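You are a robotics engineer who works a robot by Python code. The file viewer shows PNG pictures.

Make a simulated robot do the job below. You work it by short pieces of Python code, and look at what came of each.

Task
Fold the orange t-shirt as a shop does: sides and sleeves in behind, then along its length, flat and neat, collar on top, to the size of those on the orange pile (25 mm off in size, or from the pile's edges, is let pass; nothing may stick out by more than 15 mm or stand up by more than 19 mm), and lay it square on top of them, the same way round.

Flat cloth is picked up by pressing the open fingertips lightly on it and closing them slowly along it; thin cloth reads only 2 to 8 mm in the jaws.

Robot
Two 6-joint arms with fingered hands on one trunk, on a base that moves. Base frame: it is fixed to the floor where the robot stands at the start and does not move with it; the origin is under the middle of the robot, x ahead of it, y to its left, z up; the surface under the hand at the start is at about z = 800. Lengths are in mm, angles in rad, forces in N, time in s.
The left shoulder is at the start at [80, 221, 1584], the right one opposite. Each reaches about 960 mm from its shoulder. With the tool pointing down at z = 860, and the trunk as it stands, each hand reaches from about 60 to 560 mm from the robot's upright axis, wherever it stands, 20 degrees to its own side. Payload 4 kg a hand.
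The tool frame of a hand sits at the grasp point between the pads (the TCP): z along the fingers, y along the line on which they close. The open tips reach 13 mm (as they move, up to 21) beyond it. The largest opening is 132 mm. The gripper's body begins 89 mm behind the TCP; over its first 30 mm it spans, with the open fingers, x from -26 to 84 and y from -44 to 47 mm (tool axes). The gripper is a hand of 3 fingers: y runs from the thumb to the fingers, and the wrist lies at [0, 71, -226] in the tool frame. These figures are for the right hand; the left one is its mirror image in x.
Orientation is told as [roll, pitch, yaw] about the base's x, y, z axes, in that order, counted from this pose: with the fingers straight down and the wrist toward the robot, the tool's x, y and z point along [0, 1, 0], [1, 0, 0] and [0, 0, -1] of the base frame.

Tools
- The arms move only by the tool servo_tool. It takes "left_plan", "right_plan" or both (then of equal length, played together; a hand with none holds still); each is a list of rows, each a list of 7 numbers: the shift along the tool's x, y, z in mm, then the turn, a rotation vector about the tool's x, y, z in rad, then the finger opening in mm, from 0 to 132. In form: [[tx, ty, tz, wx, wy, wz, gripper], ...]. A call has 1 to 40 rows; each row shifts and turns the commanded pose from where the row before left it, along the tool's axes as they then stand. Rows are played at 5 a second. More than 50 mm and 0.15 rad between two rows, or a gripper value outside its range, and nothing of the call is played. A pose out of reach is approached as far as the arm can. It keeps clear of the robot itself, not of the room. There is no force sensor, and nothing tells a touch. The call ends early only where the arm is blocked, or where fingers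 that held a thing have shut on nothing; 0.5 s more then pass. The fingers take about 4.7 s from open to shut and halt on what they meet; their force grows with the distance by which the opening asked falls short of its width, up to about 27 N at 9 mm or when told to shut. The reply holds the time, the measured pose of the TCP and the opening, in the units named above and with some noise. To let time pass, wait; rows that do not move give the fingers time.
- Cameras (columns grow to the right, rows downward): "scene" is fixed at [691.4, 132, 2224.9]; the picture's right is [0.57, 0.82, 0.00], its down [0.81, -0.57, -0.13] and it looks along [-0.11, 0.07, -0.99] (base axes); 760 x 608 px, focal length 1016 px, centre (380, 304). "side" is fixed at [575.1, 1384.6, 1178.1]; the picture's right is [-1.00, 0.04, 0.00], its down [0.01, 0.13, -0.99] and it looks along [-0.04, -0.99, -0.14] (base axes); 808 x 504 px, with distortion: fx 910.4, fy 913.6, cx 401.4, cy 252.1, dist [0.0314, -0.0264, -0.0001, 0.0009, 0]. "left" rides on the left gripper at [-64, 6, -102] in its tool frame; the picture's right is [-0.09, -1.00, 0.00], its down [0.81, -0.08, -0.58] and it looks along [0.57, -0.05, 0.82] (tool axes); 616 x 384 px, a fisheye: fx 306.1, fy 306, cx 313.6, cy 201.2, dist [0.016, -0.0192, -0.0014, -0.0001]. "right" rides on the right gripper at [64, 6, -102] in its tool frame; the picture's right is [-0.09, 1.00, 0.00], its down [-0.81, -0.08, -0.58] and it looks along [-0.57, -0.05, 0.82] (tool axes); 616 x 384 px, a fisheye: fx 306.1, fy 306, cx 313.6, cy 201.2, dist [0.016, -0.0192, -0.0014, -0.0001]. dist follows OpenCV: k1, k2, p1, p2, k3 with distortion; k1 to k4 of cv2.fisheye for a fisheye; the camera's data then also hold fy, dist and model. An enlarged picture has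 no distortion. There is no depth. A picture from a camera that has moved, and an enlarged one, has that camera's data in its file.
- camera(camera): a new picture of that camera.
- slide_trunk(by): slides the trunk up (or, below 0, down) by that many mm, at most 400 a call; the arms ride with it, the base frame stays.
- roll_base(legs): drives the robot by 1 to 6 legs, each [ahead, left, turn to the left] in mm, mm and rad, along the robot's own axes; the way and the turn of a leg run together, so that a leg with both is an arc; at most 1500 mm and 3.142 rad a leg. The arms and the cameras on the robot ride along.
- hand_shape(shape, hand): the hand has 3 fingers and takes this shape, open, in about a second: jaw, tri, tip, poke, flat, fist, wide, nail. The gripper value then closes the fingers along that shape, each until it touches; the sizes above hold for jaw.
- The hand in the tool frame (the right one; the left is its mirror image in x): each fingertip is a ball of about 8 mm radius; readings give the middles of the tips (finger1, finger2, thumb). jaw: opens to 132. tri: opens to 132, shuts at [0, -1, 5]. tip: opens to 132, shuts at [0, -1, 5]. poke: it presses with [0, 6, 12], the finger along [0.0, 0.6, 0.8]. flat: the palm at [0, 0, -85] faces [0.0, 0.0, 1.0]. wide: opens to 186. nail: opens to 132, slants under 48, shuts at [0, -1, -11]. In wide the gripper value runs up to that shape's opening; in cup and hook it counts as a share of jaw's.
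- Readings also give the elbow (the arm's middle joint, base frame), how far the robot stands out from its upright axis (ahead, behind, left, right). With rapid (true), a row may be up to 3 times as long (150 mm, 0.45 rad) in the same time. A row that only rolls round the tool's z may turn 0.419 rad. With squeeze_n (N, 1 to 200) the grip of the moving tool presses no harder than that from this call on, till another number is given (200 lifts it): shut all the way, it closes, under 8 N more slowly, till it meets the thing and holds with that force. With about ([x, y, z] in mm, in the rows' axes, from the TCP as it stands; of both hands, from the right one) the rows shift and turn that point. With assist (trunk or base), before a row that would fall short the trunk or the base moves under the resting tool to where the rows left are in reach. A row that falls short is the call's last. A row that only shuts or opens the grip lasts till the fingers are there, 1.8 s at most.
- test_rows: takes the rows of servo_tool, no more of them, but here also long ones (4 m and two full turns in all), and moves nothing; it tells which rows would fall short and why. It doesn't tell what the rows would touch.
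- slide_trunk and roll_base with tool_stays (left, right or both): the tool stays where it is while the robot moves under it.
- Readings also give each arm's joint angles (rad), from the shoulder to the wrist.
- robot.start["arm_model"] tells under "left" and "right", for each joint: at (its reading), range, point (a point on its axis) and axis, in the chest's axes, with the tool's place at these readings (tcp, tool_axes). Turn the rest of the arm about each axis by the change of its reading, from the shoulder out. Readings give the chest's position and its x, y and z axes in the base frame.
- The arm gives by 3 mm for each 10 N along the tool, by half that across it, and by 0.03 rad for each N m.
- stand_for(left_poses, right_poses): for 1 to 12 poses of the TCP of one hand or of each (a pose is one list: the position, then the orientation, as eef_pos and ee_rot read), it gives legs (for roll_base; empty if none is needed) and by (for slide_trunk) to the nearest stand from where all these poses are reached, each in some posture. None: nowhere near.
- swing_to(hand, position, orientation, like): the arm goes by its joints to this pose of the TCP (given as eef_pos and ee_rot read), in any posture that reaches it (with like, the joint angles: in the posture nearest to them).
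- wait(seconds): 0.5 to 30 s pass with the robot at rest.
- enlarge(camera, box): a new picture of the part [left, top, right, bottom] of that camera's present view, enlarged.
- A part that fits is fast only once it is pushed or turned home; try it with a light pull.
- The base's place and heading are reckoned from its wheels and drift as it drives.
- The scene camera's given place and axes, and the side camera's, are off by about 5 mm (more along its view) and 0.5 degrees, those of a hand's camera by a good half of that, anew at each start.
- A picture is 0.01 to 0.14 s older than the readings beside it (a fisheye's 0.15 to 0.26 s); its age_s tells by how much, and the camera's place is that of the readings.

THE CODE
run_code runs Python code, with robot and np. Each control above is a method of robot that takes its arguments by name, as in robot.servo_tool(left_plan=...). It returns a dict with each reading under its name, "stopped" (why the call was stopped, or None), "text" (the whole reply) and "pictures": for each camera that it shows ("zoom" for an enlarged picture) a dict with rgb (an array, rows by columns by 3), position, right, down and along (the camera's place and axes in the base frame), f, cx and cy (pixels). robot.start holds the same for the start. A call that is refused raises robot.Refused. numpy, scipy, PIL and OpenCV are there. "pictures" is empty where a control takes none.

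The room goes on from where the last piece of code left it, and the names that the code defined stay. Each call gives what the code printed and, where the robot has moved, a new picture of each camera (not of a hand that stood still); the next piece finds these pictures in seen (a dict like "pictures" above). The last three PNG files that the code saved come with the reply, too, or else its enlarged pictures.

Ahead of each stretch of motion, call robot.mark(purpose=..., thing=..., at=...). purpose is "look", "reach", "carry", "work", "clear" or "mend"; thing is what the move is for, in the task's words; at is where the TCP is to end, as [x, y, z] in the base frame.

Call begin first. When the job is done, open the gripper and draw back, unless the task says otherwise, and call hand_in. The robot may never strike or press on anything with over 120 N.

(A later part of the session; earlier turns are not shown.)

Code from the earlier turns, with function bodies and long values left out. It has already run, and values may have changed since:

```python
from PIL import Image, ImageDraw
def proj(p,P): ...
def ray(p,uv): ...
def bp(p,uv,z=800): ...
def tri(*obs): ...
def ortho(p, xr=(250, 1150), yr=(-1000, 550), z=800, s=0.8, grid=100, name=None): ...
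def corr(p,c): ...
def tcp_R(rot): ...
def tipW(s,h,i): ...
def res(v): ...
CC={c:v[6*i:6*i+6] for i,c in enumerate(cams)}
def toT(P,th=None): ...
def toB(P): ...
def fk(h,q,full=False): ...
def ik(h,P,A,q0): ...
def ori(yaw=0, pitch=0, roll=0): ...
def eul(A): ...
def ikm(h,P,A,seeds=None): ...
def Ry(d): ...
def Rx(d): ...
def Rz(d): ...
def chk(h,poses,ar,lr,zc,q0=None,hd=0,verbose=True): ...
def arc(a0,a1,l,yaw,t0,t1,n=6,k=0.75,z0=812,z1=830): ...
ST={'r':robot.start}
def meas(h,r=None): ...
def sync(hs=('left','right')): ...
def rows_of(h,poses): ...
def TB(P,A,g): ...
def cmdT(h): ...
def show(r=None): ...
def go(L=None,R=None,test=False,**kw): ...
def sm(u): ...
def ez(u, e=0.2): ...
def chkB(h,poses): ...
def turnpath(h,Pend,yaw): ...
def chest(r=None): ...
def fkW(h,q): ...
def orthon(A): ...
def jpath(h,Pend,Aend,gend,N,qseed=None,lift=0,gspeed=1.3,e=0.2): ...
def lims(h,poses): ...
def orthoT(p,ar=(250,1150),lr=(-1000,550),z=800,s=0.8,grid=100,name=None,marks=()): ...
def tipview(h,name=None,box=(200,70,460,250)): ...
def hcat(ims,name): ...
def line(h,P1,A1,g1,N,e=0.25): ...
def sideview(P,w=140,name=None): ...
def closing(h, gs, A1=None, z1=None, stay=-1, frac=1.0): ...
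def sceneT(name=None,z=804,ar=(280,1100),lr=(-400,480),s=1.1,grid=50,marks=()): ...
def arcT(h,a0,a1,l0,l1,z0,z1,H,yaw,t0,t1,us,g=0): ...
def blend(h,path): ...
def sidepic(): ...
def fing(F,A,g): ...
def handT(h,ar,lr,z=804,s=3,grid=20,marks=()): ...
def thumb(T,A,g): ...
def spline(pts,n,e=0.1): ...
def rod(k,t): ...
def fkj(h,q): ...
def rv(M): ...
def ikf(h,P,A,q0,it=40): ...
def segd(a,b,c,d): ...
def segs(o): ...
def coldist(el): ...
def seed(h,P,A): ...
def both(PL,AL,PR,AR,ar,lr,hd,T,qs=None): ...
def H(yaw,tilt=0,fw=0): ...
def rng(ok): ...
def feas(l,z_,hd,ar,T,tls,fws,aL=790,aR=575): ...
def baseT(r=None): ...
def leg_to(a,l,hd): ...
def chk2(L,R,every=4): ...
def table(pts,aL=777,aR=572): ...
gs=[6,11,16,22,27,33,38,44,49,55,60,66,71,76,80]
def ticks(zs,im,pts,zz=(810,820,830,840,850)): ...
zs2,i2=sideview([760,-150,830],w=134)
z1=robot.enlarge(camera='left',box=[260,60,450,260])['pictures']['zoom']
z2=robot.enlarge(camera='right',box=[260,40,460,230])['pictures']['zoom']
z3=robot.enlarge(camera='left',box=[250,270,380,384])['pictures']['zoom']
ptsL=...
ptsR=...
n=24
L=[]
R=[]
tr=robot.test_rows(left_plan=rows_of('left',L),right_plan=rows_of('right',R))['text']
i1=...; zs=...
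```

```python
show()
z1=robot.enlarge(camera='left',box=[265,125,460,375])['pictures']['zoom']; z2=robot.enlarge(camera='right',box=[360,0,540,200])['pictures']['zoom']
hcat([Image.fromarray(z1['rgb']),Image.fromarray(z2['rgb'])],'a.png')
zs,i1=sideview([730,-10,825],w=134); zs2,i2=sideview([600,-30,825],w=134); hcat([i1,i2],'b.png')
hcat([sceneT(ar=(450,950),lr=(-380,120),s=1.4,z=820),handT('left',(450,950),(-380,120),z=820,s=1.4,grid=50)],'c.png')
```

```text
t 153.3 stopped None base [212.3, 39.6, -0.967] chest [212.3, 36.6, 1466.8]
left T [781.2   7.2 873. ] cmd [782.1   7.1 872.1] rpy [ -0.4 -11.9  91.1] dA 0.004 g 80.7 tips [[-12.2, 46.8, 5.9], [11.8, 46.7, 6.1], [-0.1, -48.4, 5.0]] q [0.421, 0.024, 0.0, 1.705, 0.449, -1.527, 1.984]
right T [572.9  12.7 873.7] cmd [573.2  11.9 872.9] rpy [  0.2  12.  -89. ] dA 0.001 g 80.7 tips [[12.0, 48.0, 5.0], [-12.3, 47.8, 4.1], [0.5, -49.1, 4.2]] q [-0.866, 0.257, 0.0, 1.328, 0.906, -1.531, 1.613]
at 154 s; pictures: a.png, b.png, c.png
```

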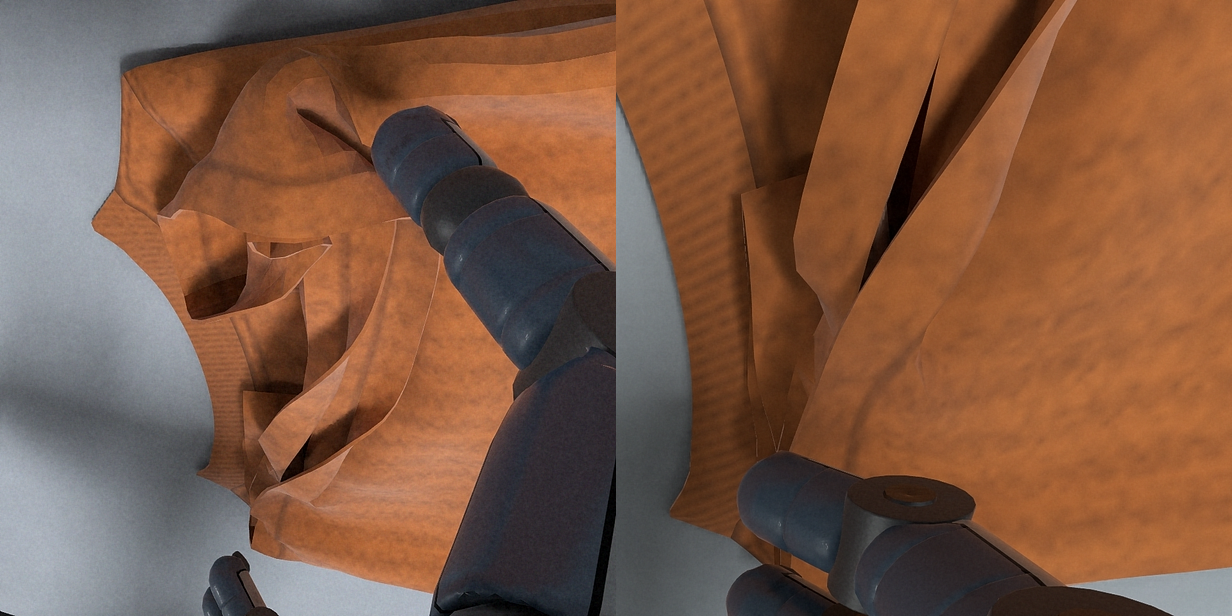

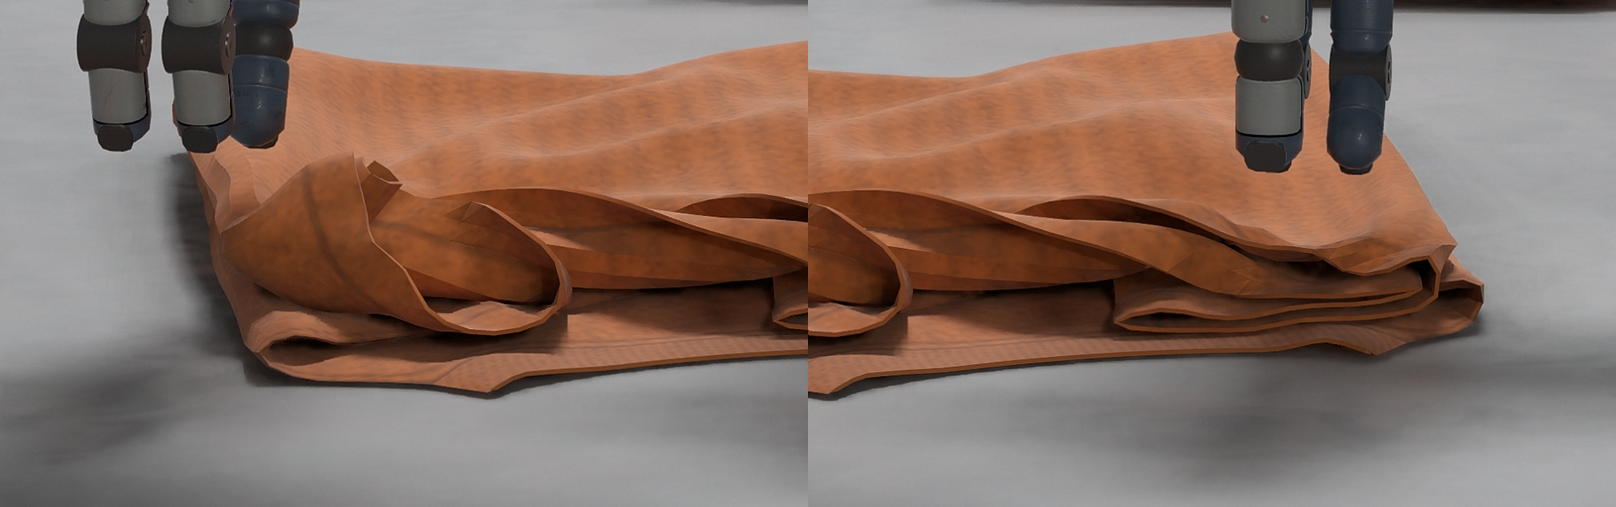

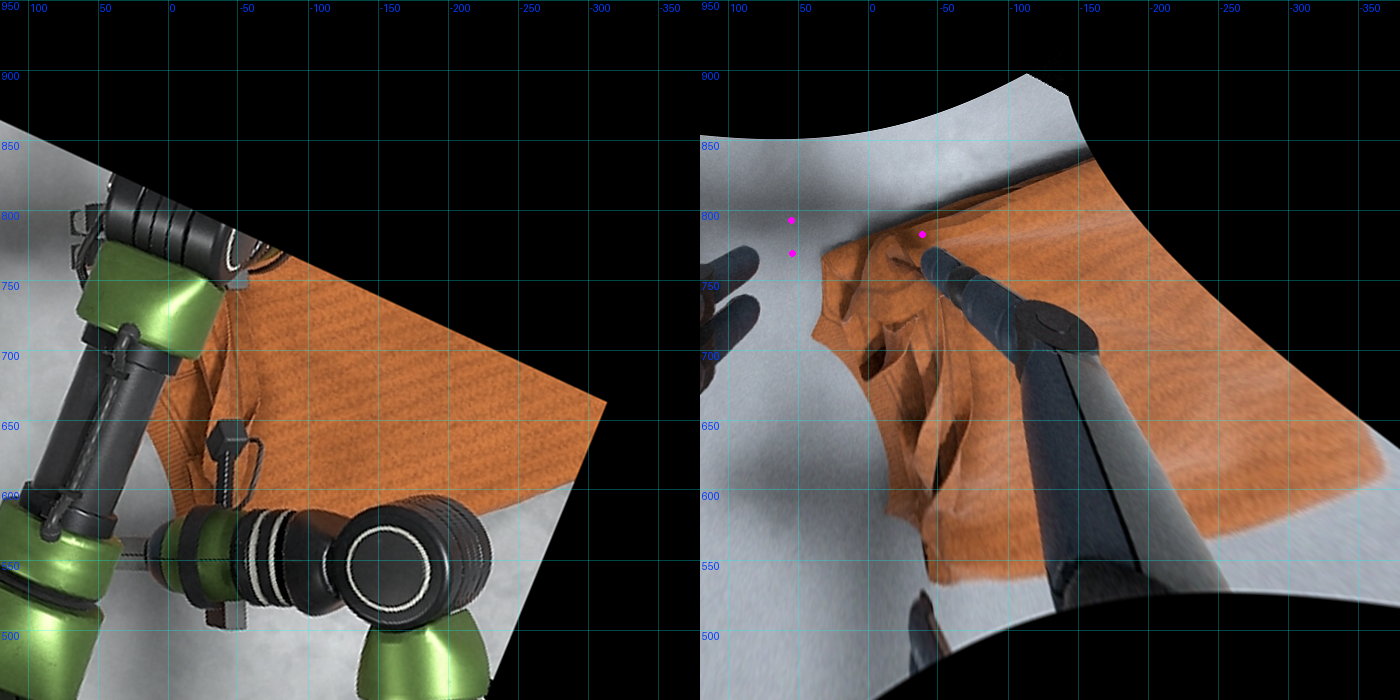

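```python
def shiftcam(p,dT):
    q=dict(p); q['position']=p['position']+toB(np.array(dT,float)); return q
# offset of the side camera in the reckoned frame, from the fingertips
im=i1.copy(); d_=ImageDraw.Draw(im)
for i in range(3):
    u=proj(zs,tipW(ST['r'],'left',i)); d_.ellipse([u[0]-3,u[1]-3,u[0]+3,u[1]+3],fill=(0,255,0)); print(i,u.round())
zs_=shiftcam(zs,[6,-8,0])
im2=Image.fromarray(z1['rgb']); d2=ImageDraw.Draw(im2)
for uv,c in[((372,165),(0,255,255)),((470,205),(255,255,0)),((375,243),(255,0,255)),((215,232),(0,255,0))]:
    d_.ellipse([uv[0]-3,uv[1]-3,uv[0]+3,uv[1]+3],fill=c)
    for z_ in range(825,861,5):
        X=bp(zs_,uv,z_); u=proj(z1,X); d2.ellipse([u[0]-2,u[1]-2,u[0]+2,u[1]+2],fill=c); d2.text((u[0]+3,u[1]),str(z_),fill=c)
    print(uv,[toT(bp(zs_,uv,z_)).round() for z_ in(835,840,845,850)])
hcat([im,im2],'a.png')
```

```text
0 [112. 111.]
1 [199. 115.]
2 [252. 112.]
(372, 165) [array([764., -87., 835.]), array([758., -64., 840.]), array([751., -41., 845.]), array([745., -19., 850.])]
(470, 205) [array([722., -38., 835.]), array([716., -16., 840.]), array([710.,   6., 845.]), array([705.,  28., 850.])]
(375, 243) [array([736.,  13., 835.]), array([730.,  34., 840.]), array([724.,  55., 845.]), array([718.,  77., 850.])]
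(215, 232) [array([783.,   6., 835.]), array([777.,  27., 840.]), array([770.,  48., 845.]), array([763.,  70., 850.])]
at 154 s; pictures: a.png
```

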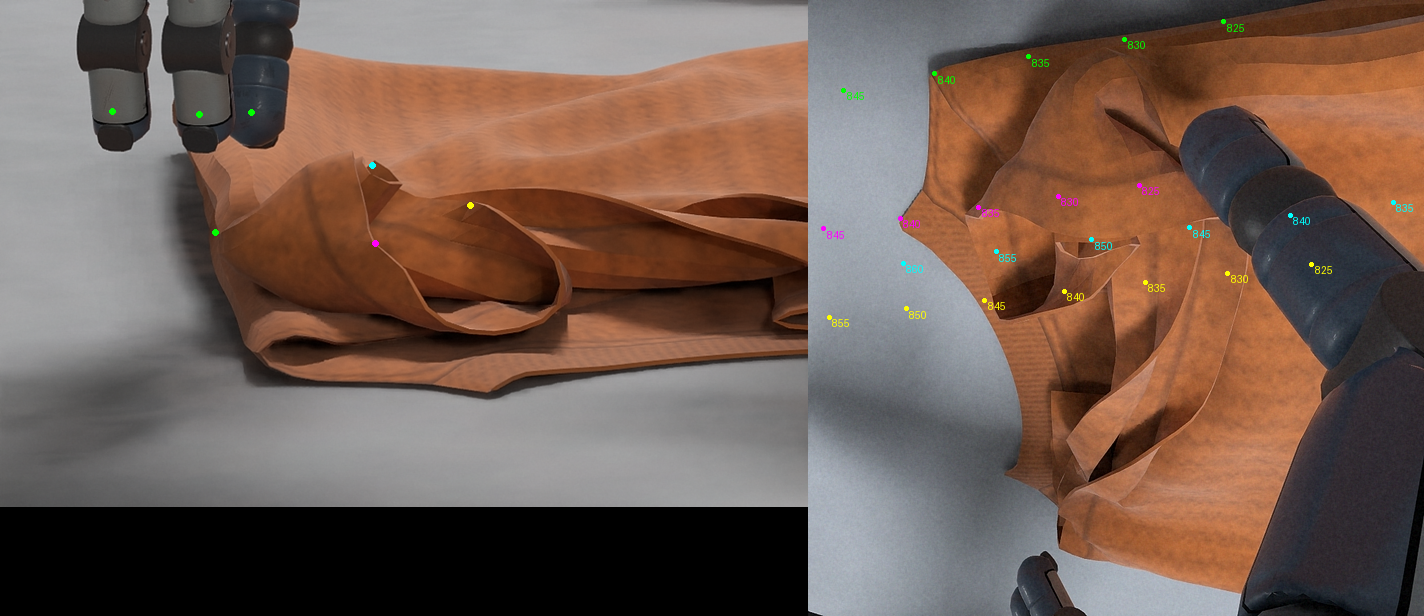

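```python
def Hp(yaw,tilt=0,fw=0,rot=0): return Rz(rot)@H(yaw,tilt,fw)
def run(L,R,show2=True,**kw):
    if show2: chk2(L,R,every=8)
    a={}
    if L is not None: a['left_plan']=rows_of('left',L)
    if R is not None: a['right_plan']=rows_of('right',R)
    tr=robot.test_rows(**a)['text']
    if not tr.startswith('every row is in reach'):
        print('NOT RUN:',tr); return None
    return go(L,R,**kw)
robot.mark(purpose='mend',thing='curled far hem corner of the orange t-shirt',at=[float(x) for x in toB([755,-48,850])])
n=14
Pl,Al,_=cmdT('left'); L=[]
for i,p in enumerate(line('left',[762,-50,888],Hp(90,-12,rot=15),56,n)):
    u=(i+1)/n; L.append((p[0]+np.array([0,0,10*np.sin(np.pi*u)]),p[1],p[2]))
R=[]
for i,p in enumerate(line('right',[628,-325,900],Hp(-90,0,rot=15),60,n,e=0.15)):
    u=(i+1)/n; R.append((p[0]+np.array([0,0,20*np.sin(np.pi*u)]),p[1],p[2]))
r=run(L,R)
if r:
    z1=robot.enlarge(camera='left',box=[210,90,430,290])['pictures']['zoom']
    zs,i1=sideview([740,-30,840],w=134); hcat([Image.fromarray(z1['rgb']),i1],'a.png')
    hcat([handT('left',(660,840),(-120,80),z=843,s=3),handT('right',(480,720),(-450,-200),z=820,s=2.2)],'b.png')
```

```text
7 sc 1.0 dd 223 cd 210 [770. -27. 891.] [ 0.32  0.04  0.    1.73  0.39 -1.48  2.23] [ 605. -185.  908.] [-0.53  0.43  0.    1.2   0.76 -1.9   1.3 ]
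13 sc 1.1 dd 291 cd 212 [762. -50. 888.] [ 0.26  0.05  0.    1.72  0.34 -1.41  2.37] [ 628. -325.  900.] [-0.35  0.69  0.    0.76  0.55 -1.9   0.93]
worst 0.61 [(np.float64(6.4), np.float64(0.023), 'zmin', np.float64(875.0)), (np.float64(29.3), np.float64(0.027), 'zmin', np.float64(878.0))]
t 157.0 stopped None base [212.3, 39.6, -0.967] chest [212.6, 35.2, 1466.8]
left T [760.9 -49.7 888.9] cmd [762. -50. 888.] rpy [  0.  -12.1 105. ] dA 0.002 g 55.9 tips [[-12.5, 36.8, 4.5], [12.2, 36.5, 6.0], [-0.1, -36.3, 3.8]] q [0.262, 0.035, 0.0, 1.74, 0.339, -1.421, 2.372]
right T [ 626.8 -324.4  901.1] cmd [ 628. -325.  900.] rpy [  0.    0.1 -75.1] dA 0.003 g 61.4 tips [[12.0, 38.5, 4.9], [-11.6, 39.6, 4.2], [-0.5, -40.6, 4.1]] q [-0.354, 0.67, 0.0, 0.813, 0.555, -1.92, 0.949]
at 157 s; pictures: scene, right, left, side, a.png, b.png
```

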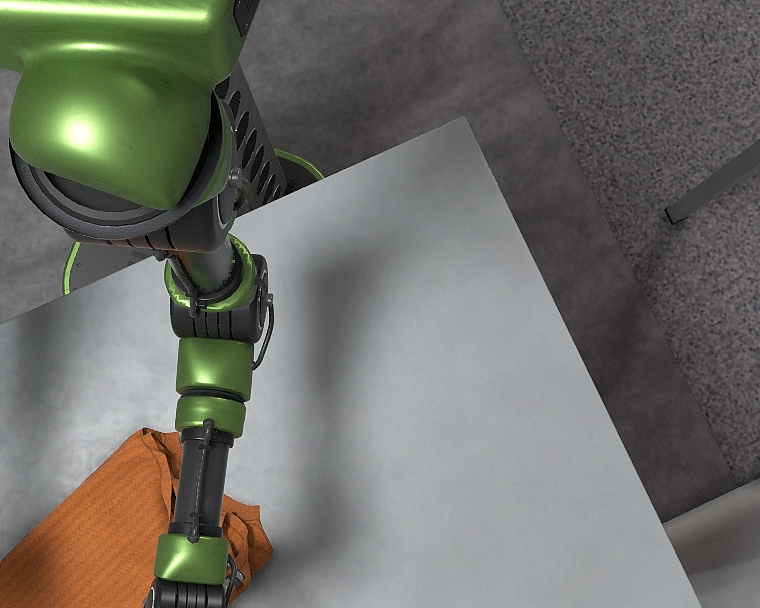

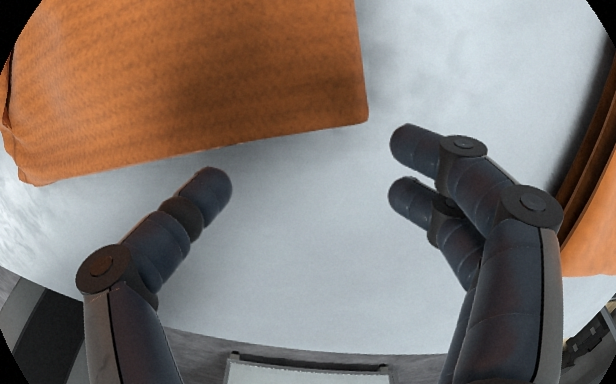

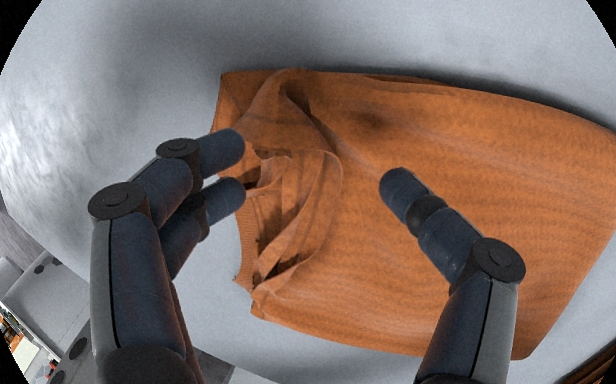

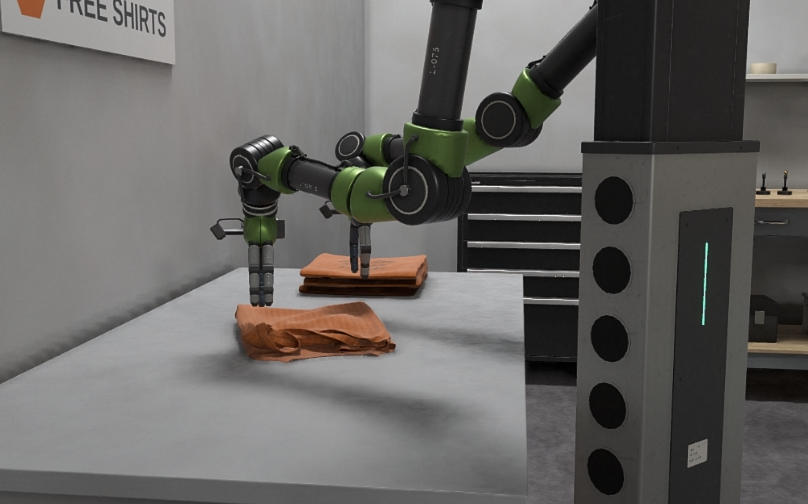

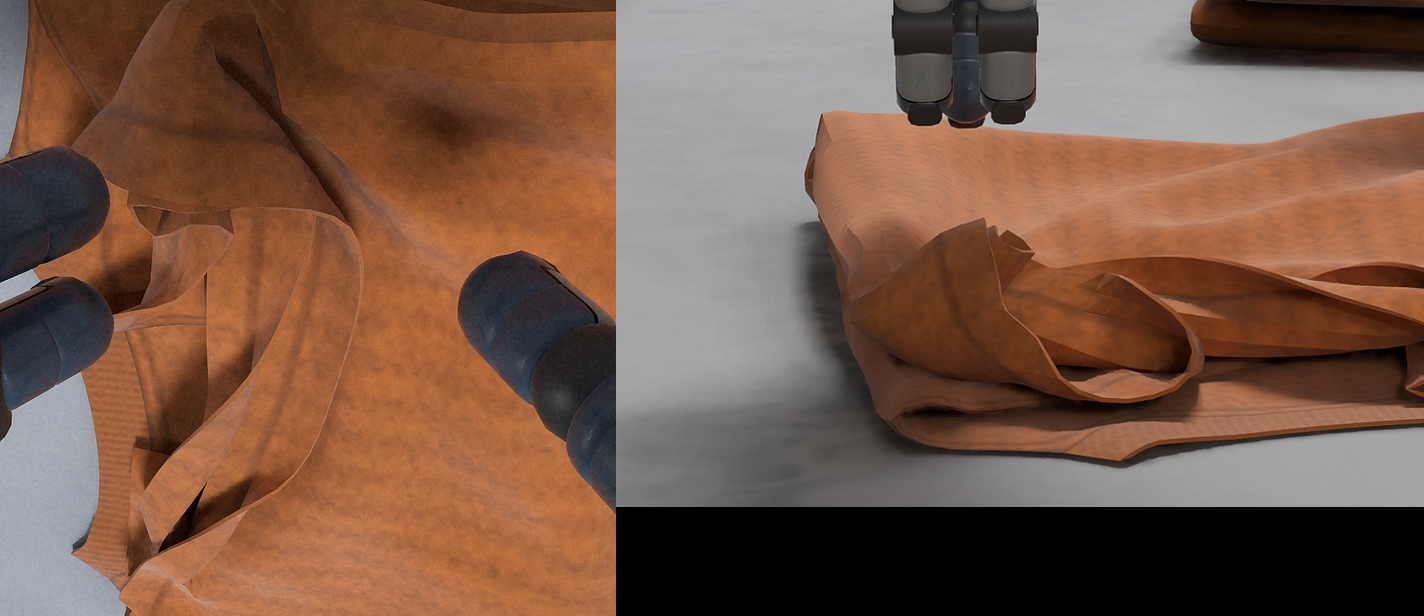

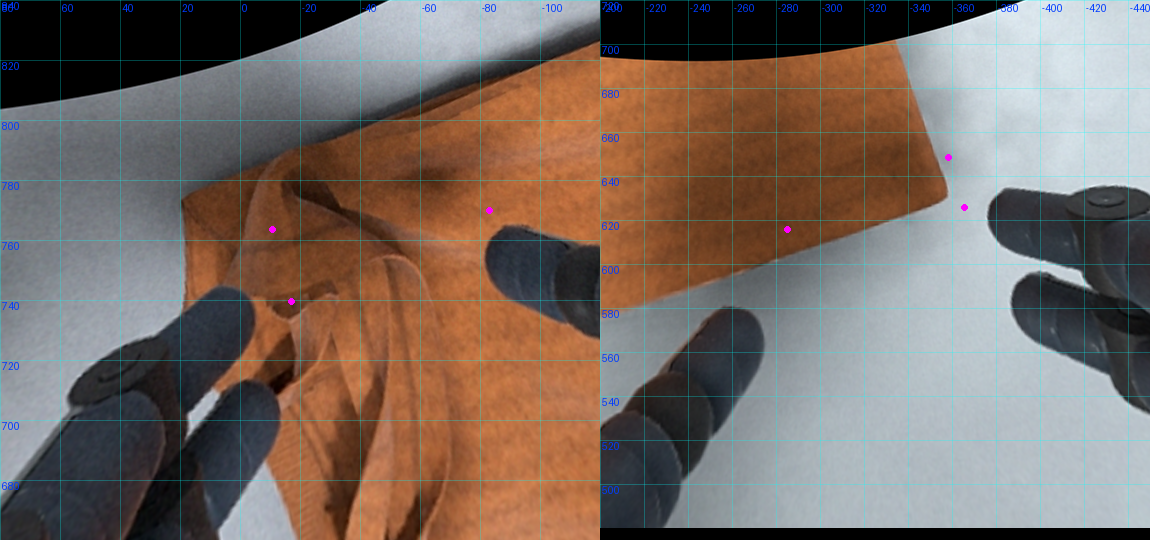

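```python
A1=Hp(90,-30,rot=-28); P1=np.array([759,-42,844.5]); yh=A1[:,1].copy(); yh[2]=0; yh/=np.linalg.norm(yh)
L=line('left',P1-12*yh+[0,0,26],A1,38,8)
for s_,dz in[(-12,16),(-11,7),(-8,2.5),(-4,1.5),(0,1.5)]: L.append(TB(P1+s_*yh+[0,0,dz],A1,36))
r=run(L,None)
if r:
    zl,iml=tipview('left',box=(210,80,430,260)); zs,i1=sideview([750,-40,845],w=134); hcat([iml,i1],'a.png')
```

```text
7 sc 1.1 dd 250 cd 225 [753. -53. 870.] [ 0.08  0.09  0.    1.6   0.17 -1.65  1.81] [ 628. -325.  900.] [-0.35  0.69  0.    0.76  0.55 -1.9   0.93]
12 sc 1.1 dd 261 cd 224 [759. -42. 846.] [ 0.11  0.09  0.    1.53  0.17 -1.59  1.77] [ 628. -325.  900.] [-0.35  0.69  0.    0.76  0.55 -1.9   0.93]
worst 1.09 [(np.float64(10.0), np.float64(0.135), 'zmin', np.float64(846.0))]
t 160.0 stopped None base [212.3, 39.6, -0.967] chest [212.5, 35.0, 1466.8]
left T [757.8 -42.5 846.8] cmd [759. -42. 846.] rpy [ -0.1 -30.1  62.1] dA 0.002 g 37.0 tips [[-12.0, 25.6, 4.8], [12.2, 26.6, 5.0], [-0.1, -27.2, 3.9]] q [0.108, 0.075, 0.0, 1.559, 0.169, -1.593, 1.773]
right T [ 627.2 -324.3  901.1] cmd [ 628. -325.  900.] rpy [  0.    0.1 -75.2] dA 0.004 g 61.4 tips [[12.0, 38.5, 4.9], [-11.6, 39.6, 4.2], [-0.5, -40.6, 4.1]] q [-0.356, 0.67, 0.0, 0.812, 0.555, -1.918, 0.949]
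at 161 s; pictures: scene, left, side, a.png
```

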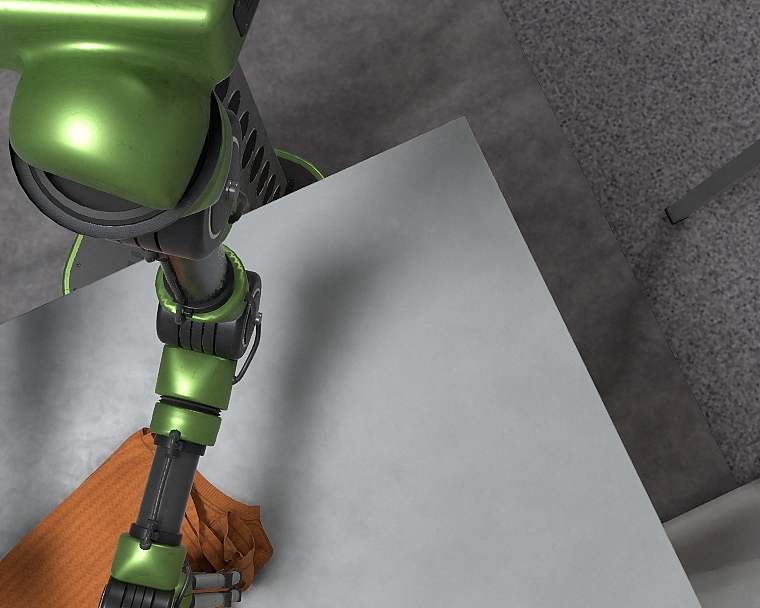

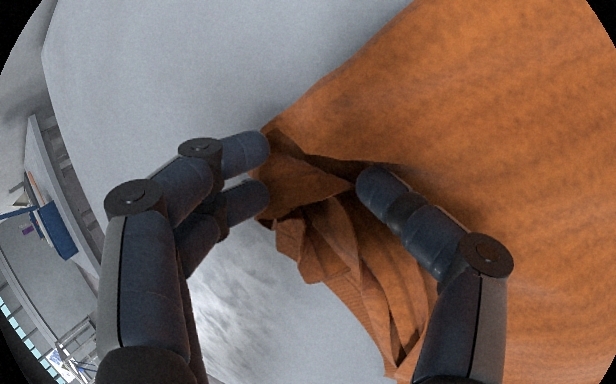

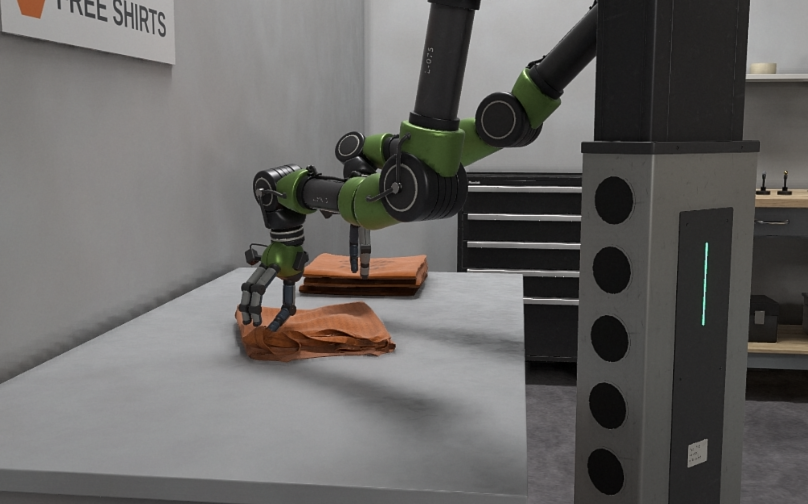

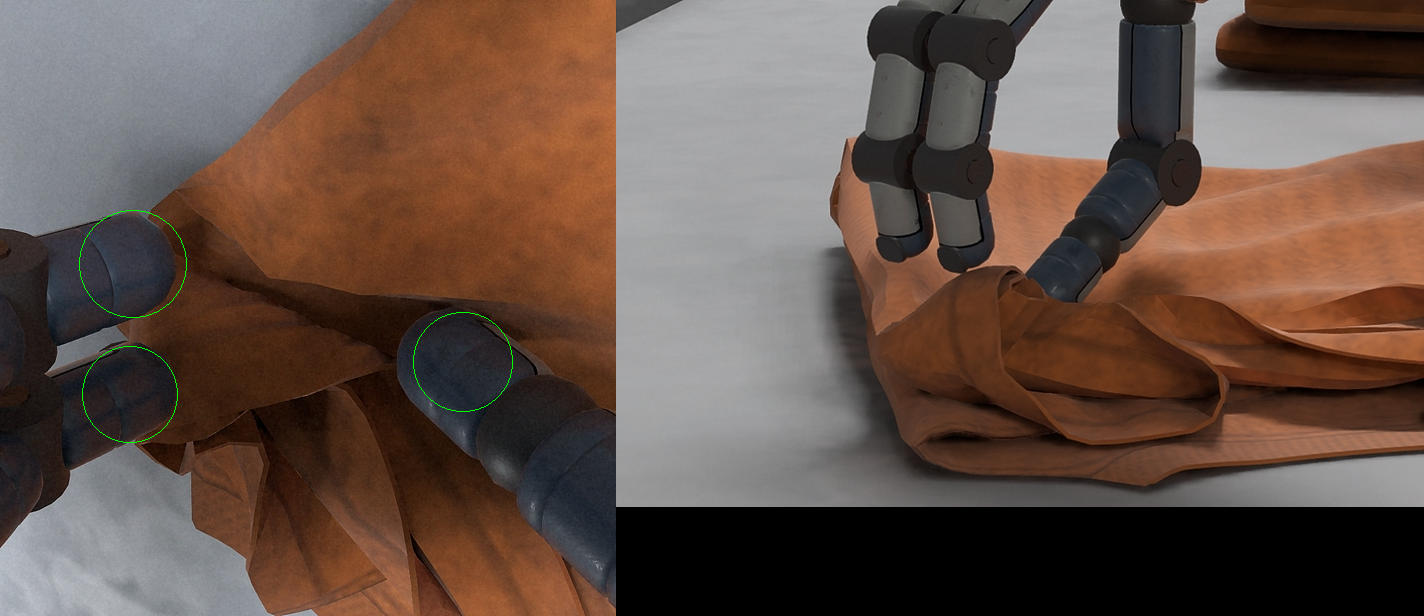

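```python
import inspect
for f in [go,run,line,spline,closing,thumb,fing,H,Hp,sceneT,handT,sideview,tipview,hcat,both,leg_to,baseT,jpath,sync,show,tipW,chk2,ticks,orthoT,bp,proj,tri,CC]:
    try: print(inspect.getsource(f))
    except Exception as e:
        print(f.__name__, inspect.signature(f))
show()
```

```text
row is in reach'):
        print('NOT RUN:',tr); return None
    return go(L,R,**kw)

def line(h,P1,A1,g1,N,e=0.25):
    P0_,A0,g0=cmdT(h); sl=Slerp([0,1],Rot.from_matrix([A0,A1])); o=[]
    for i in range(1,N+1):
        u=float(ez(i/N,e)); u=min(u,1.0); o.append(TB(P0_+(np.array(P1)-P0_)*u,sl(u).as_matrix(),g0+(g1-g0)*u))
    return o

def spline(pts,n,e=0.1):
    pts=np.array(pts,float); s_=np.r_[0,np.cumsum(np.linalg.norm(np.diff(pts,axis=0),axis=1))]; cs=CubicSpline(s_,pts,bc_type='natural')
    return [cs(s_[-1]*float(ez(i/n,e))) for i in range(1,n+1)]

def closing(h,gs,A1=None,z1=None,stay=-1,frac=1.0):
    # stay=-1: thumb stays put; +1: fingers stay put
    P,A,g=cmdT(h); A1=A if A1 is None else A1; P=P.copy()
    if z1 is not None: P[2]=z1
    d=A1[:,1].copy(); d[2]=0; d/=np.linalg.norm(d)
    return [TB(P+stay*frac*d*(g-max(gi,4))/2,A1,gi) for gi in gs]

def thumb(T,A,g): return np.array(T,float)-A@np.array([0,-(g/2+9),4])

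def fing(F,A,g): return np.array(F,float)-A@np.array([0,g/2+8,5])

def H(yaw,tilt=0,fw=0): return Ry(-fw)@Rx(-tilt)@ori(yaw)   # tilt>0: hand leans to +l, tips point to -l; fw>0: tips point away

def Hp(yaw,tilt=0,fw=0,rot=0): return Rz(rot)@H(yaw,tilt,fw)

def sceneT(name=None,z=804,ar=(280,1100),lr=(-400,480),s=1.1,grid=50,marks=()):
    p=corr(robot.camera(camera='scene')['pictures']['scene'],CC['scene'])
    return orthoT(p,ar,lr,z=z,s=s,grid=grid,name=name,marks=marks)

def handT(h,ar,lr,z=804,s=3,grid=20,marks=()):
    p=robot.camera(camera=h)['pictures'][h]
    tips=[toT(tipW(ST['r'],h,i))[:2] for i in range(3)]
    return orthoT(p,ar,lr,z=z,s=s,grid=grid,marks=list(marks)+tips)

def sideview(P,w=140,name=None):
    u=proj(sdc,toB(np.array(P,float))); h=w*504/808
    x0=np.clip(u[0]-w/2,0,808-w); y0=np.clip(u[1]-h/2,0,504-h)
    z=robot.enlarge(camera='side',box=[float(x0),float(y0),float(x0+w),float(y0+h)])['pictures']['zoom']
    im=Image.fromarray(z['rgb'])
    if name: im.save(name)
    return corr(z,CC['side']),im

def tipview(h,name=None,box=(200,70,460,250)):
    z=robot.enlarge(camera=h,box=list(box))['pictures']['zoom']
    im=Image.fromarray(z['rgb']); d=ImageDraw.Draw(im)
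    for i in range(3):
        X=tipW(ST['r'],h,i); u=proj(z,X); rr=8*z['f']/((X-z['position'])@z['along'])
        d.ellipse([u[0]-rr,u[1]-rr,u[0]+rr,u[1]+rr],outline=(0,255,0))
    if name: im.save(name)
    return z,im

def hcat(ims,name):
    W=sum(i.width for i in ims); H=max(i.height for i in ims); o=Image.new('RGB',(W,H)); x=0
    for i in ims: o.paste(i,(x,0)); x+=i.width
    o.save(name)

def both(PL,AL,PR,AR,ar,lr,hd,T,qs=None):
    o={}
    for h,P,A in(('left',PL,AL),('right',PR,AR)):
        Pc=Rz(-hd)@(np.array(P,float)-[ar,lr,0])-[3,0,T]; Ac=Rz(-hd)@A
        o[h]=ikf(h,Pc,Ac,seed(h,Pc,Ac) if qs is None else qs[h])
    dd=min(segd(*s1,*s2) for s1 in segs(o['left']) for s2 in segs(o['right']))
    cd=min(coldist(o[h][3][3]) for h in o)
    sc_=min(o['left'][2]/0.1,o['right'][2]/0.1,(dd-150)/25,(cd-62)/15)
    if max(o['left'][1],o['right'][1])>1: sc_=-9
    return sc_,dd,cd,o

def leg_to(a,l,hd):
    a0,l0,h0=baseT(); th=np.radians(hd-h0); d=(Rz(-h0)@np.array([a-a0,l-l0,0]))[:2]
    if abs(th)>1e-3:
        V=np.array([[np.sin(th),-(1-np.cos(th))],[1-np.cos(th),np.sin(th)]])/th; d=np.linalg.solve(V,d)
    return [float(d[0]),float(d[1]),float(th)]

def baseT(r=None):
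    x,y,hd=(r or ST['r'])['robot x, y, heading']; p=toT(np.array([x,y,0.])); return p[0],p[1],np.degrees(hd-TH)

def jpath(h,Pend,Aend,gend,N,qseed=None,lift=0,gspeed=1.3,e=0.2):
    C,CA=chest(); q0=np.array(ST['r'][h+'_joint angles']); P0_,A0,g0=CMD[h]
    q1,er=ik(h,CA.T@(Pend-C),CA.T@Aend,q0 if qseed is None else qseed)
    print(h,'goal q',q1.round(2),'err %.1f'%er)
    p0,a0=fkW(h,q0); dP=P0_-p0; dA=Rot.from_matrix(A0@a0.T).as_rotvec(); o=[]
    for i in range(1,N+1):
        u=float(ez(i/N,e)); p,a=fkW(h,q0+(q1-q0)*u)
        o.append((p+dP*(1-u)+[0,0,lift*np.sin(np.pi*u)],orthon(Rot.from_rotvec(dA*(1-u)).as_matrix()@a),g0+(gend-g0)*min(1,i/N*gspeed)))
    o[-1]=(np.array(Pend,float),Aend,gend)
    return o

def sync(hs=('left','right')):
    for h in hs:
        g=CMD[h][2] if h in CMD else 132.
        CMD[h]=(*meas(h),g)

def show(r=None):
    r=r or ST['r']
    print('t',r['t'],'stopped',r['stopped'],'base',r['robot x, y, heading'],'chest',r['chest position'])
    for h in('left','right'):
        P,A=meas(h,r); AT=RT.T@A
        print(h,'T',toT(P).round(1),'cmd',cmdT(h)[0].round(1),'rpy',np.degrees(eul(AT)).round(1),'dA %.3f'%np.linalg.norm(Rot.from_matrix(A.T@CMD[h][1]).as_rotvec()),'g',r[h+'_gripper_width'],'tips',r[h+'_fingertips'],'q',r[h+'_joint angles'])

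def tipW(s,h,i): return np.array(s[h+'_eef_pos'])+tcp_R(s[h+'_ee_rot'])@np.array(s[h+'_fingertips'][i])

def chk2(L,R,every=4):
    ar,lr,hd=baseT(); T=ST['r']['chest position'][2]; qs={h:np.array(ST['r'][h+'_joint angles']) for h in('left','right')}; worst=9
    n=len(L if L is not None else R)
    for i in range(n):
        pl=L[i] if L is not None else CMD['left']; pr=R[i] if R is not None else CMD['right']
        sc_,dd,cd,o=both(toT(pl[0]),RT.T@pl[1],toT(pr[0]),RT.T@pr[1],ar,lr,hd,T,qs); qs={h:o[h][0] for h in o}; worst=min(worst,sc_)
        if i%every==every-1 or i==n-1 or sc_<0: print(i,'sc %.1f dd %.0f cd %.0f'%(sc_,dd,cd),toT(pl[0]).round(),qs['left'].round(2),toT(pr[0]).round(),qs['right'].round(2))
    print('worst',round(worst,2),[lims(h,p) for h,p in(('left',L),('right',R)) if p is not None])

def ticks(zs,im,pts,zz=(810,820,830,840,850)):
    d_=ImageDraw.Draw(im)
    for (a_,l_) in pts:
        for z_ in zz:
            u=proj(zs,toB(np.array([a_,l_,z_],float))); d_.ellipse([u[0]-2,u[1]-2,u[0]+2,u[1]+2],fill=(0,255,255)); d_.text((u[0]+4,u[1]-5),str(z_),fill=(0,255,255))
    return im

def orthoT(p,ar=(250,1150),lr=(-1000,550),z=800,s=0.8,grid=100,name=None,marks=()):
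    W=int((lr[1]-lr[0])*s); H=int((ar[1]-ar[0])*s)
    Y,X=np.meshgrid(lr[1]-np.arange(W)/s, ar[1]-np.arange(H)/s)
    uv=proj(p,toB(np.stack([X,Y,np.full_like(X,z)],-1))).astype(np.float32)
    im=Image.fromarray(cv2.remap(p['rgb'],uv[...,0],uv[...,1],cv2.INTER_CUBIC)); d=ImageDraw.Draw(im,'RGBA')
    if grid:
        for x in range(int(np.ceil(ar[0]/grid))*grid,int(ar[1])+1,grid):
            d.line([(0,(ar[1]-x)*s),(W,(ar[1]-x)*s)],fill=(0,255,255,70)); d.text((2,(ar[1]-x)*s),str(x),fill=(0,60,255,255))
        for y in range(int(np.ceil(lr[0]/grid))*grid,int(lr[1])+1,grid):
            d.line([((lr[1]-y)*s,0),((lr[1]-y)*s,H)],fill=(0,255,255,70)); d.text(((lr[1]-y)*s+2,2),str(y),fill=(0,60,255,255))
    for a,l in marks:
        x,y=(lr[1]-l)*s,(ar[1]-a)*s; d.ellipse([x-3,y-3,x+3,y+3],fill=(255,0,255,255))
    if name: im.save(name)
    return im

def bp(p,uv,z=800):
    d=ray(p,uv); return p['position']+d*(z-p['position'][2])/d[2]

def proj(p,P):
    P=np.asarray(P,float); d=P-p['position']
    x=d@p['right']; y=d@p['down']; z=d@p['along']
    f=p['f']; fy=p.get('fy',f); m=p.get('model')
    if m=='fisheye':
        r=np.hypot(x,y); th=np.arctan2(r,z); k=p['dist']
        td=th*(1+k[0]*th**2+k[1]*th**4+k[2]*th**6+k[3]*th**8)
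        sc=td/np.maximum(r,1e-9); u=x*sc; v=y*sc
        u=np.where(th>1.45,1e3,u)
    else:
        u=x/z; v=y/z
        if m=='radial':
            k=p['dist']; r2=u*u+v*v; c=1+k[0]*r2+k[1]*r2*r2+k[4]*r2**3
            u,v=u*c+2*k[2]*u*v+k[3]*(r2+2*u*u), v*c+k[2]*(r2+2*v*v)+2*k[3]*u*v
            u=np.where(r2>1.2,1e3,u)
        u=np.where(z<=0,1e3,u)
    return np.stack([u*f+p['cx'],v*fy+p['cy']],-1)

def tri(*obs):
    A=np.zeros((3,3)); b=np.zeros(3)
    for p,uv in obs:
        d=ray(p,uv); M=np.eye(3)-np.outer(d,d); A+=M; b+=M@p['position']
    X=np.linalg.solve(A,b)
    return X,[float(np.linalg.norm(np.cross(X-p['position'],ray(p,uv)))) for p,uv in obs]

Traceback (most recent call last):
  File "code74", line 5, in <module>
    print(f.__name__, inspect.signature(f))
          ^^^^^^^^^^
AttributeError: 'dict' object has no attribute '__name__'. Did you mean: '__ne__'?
at 161 s; pictures: none, as the robot has not moved
```

```python
show()
im1=sceneT('s1.png',z=822,ar=(440,960),lr=(-420,160),s=1.6)
z,im2=tipview('left'); 
p=robot.camera(camera='left')['pictures']['left']; im3=Image.fromarray(p['rgb'])
hcat([im2,im3],'s2.png')
zs,im4=sideview((750,-30,835),w=200,name='s3.png')
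```

```text
t 160.0 stopped None base [212.3, 39.6, -0.967] chest [212.5, 35.0, 1466.8]
left T [757.8 -42.5 846.8] cmd [759. -42. 846.] rpy [ -0.1 -30.1  62.1] dA 0.002 g 37.0 tips [[-12.0, 25.6, 4.8], [12.2, 26.6, 5.0], [-0.1, -27.2, 3.9]] q [0.108, 0.075, 0.0, 1.559, 0.169, -1.593, 1.773]
right T [ 627.2 -324.3  901.1] cmd [ 628. -325.  900.] rpy [  0.    0.1 -75.2] dA 0.004 g 61.4 tips [[12.0, 38.5, 4.9], [-11.6, 39.6, 4.2], [-0.5, -40.6, 4.1]] q [-0.356, 0.67, 0.0, 0.812, 0.555, -1.918, 0.949]
at 161 s; pictures: s1.png, s2.png, s3.png
```

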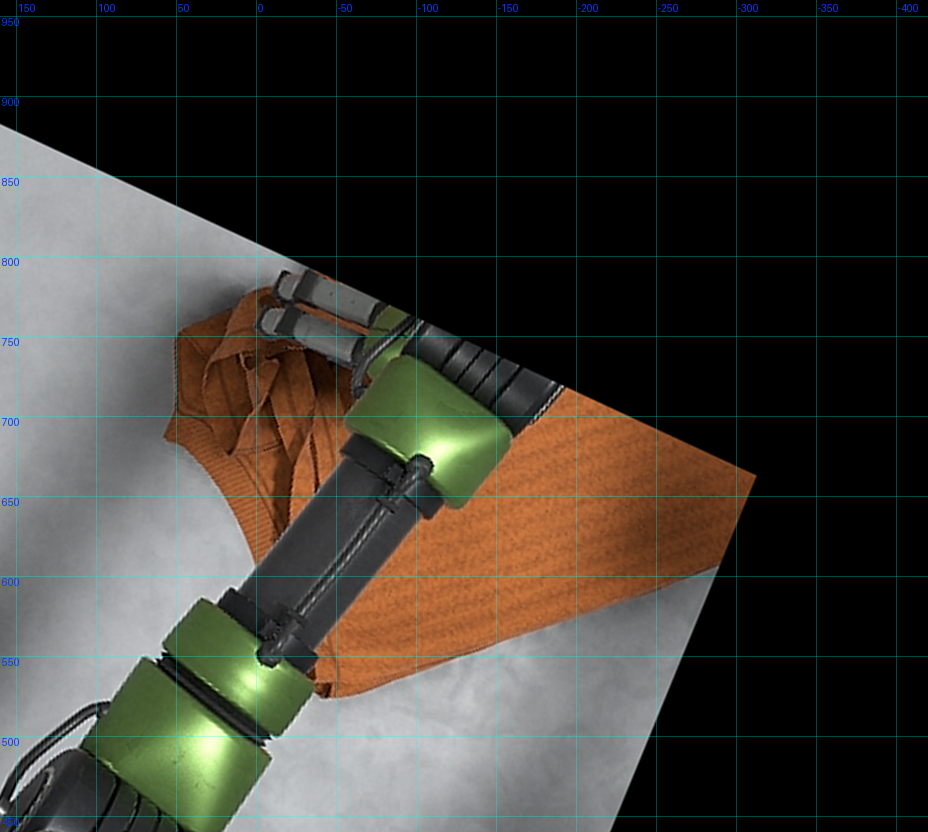

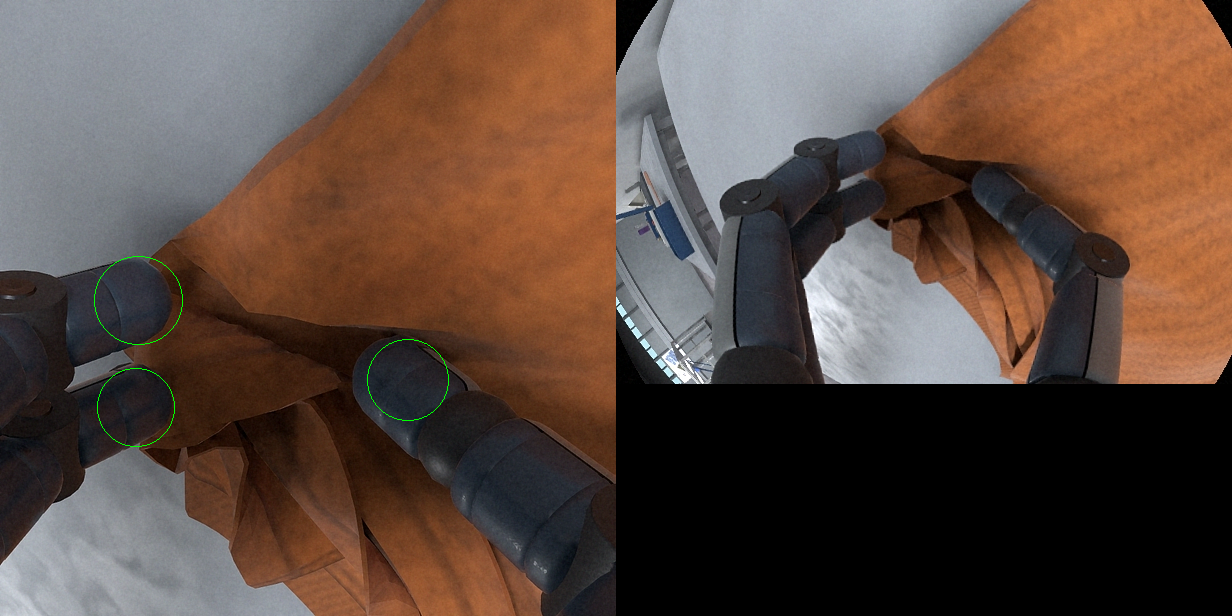

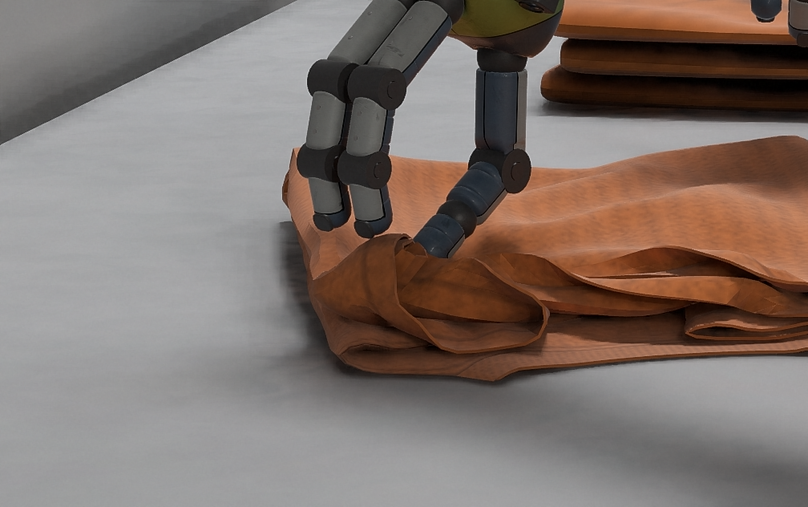

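```python
zs,im4=sideview((755,-40,840),w=80)
d=ImageDraw.Draw(im4)
for i in range(3):
    X=tipW(ST['r'],'left',i); u=proj(zs,X); rr=8*zs['f']/((X-zs['position'])@zs['along'])
    d.ellipse([u[0]-rr,u[1]-rr,u[0]+rr,u[1]+rr],outline=(0,255,0)); print(toT(X).round(1))
im4.save('s1.png')
z,im2=tipview('left',box=(250,110,410,250)); im2.save('s2.png')
pr=robot.camera(camera='right')['pictures']['right']; Image.fromarray(pr['rgb']).resize((1232,768)).save('s3.png')
print(proj(pr,toB(np.array([755,-50,840.]))))
```

```text
[779.9 -26.4 855.5]
[759.  -14.2 855.8]
[747.8 -61.6 829.8]
[ -4.3221 -30.0958]
at 161 s; pictures: s1.png, s2.png, s3.png
```

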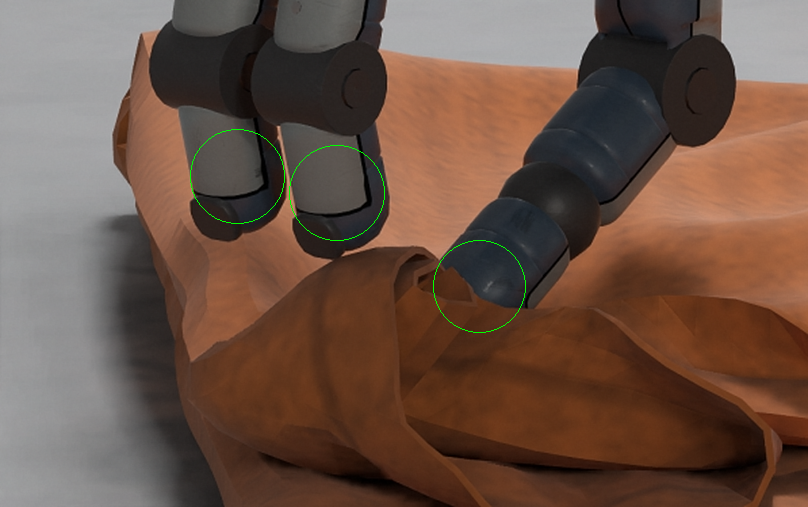

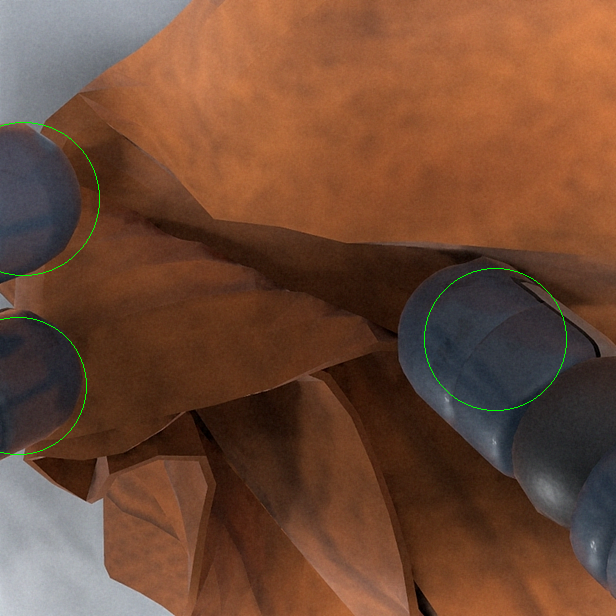

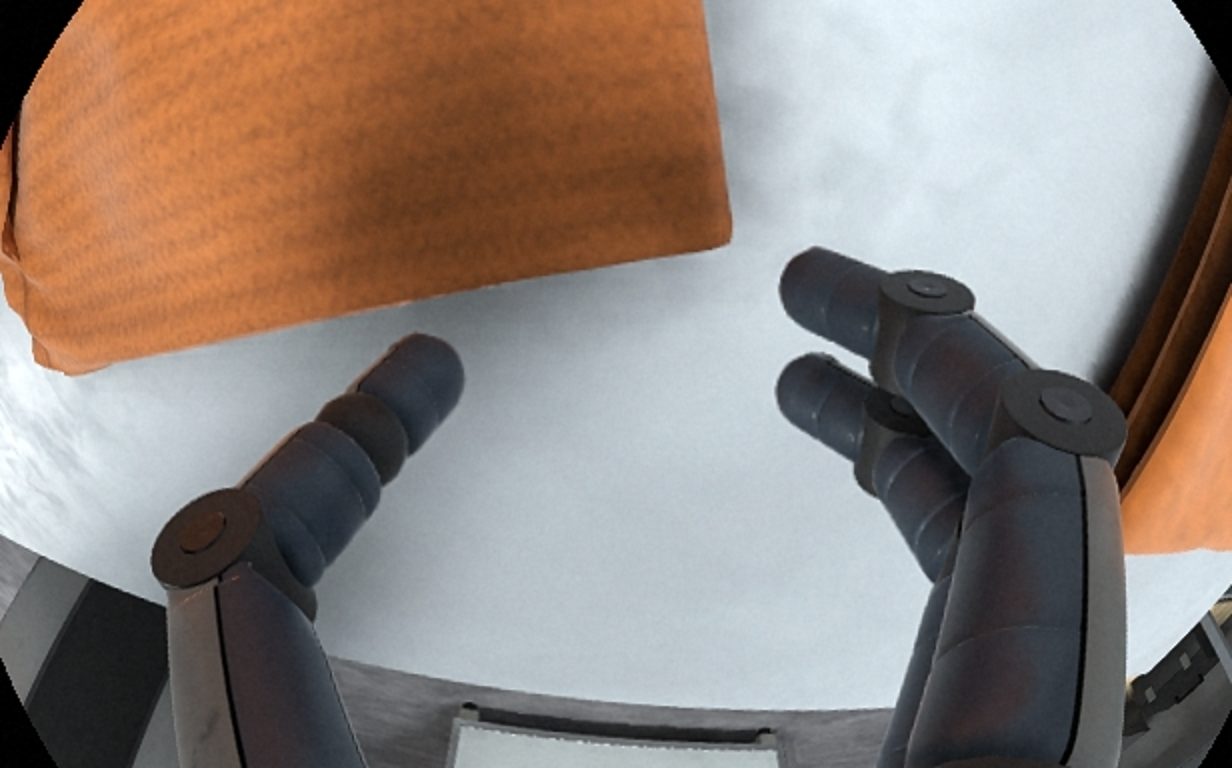

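```python
L=closing('left',[31,26,21,16,11,6,0,0,0],None,None,stay=+1,frac=0.75)
robot.mark(purpose='mend',thing='curled hem corner of the orange t-shirt',at=[float(x) for x in L[-1][0]])
r=run(L,None,squeeze_n=4)
zs,im4=sideview((755,-30,840),w=110,name='s1.png')
z,im2=tipview('left',name='s2.png')
```

```text
7 sc 1.1 dd 273 cd 222 [765. -31. 846.] [ 0.13  0.08  0.    1.54  0.17 -1.59  1.75] [ 628. -325.  900.] [-0.35  0.69  0.    0.76  0.55 -1.9   0.93]
8 sc 1.1 dd 273 cd 222 [765. -31. 846.] [ 0.13  0.08  0.    1.54  0.17 -1.59  1.75] [ 628. -325.  900.] [-0.35  0.69  0.    0.76  0.55 -1.9   0.93]
worst 1.09 [(np.float64(1.9), np.float64(0.0), 'zmin', np.float64(846.0))]
t 163.0 stopped None base [212.3, 39.6, -0.967] chest [212.5, 35.0, 1466.8]
left T [763.8 -31.7 847. ] cmd [764.6 -31.4 846. ] rpy [ -0.1 -30.1  62.1] dA 0.002 g 21.8 tips [[-11.8, 15.8, 4.7], [12.2, 15.7, 4.6], [0.5, -16.7, 3.5]] q [0.138, 0.07, 0.0, 1.564, 0.169, -1.6, 1.744]
right T [ 627.2 -324.4  901.1] cmd [ 628. -325.  900.] rpy [  0.    0.1 -75.2] dA 0.004 g 61.4 tips [[12.0, 38.5, 4.9], [-11.6, 39.6, 4.2], [-0.5, -40.6, 4.1]] q [-0.356, 0.67, 0.0, 0.812, 0.555, -1.918, 0.949]
at 163 s; pictures: scene, left, side, s1.png, s2.png
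```

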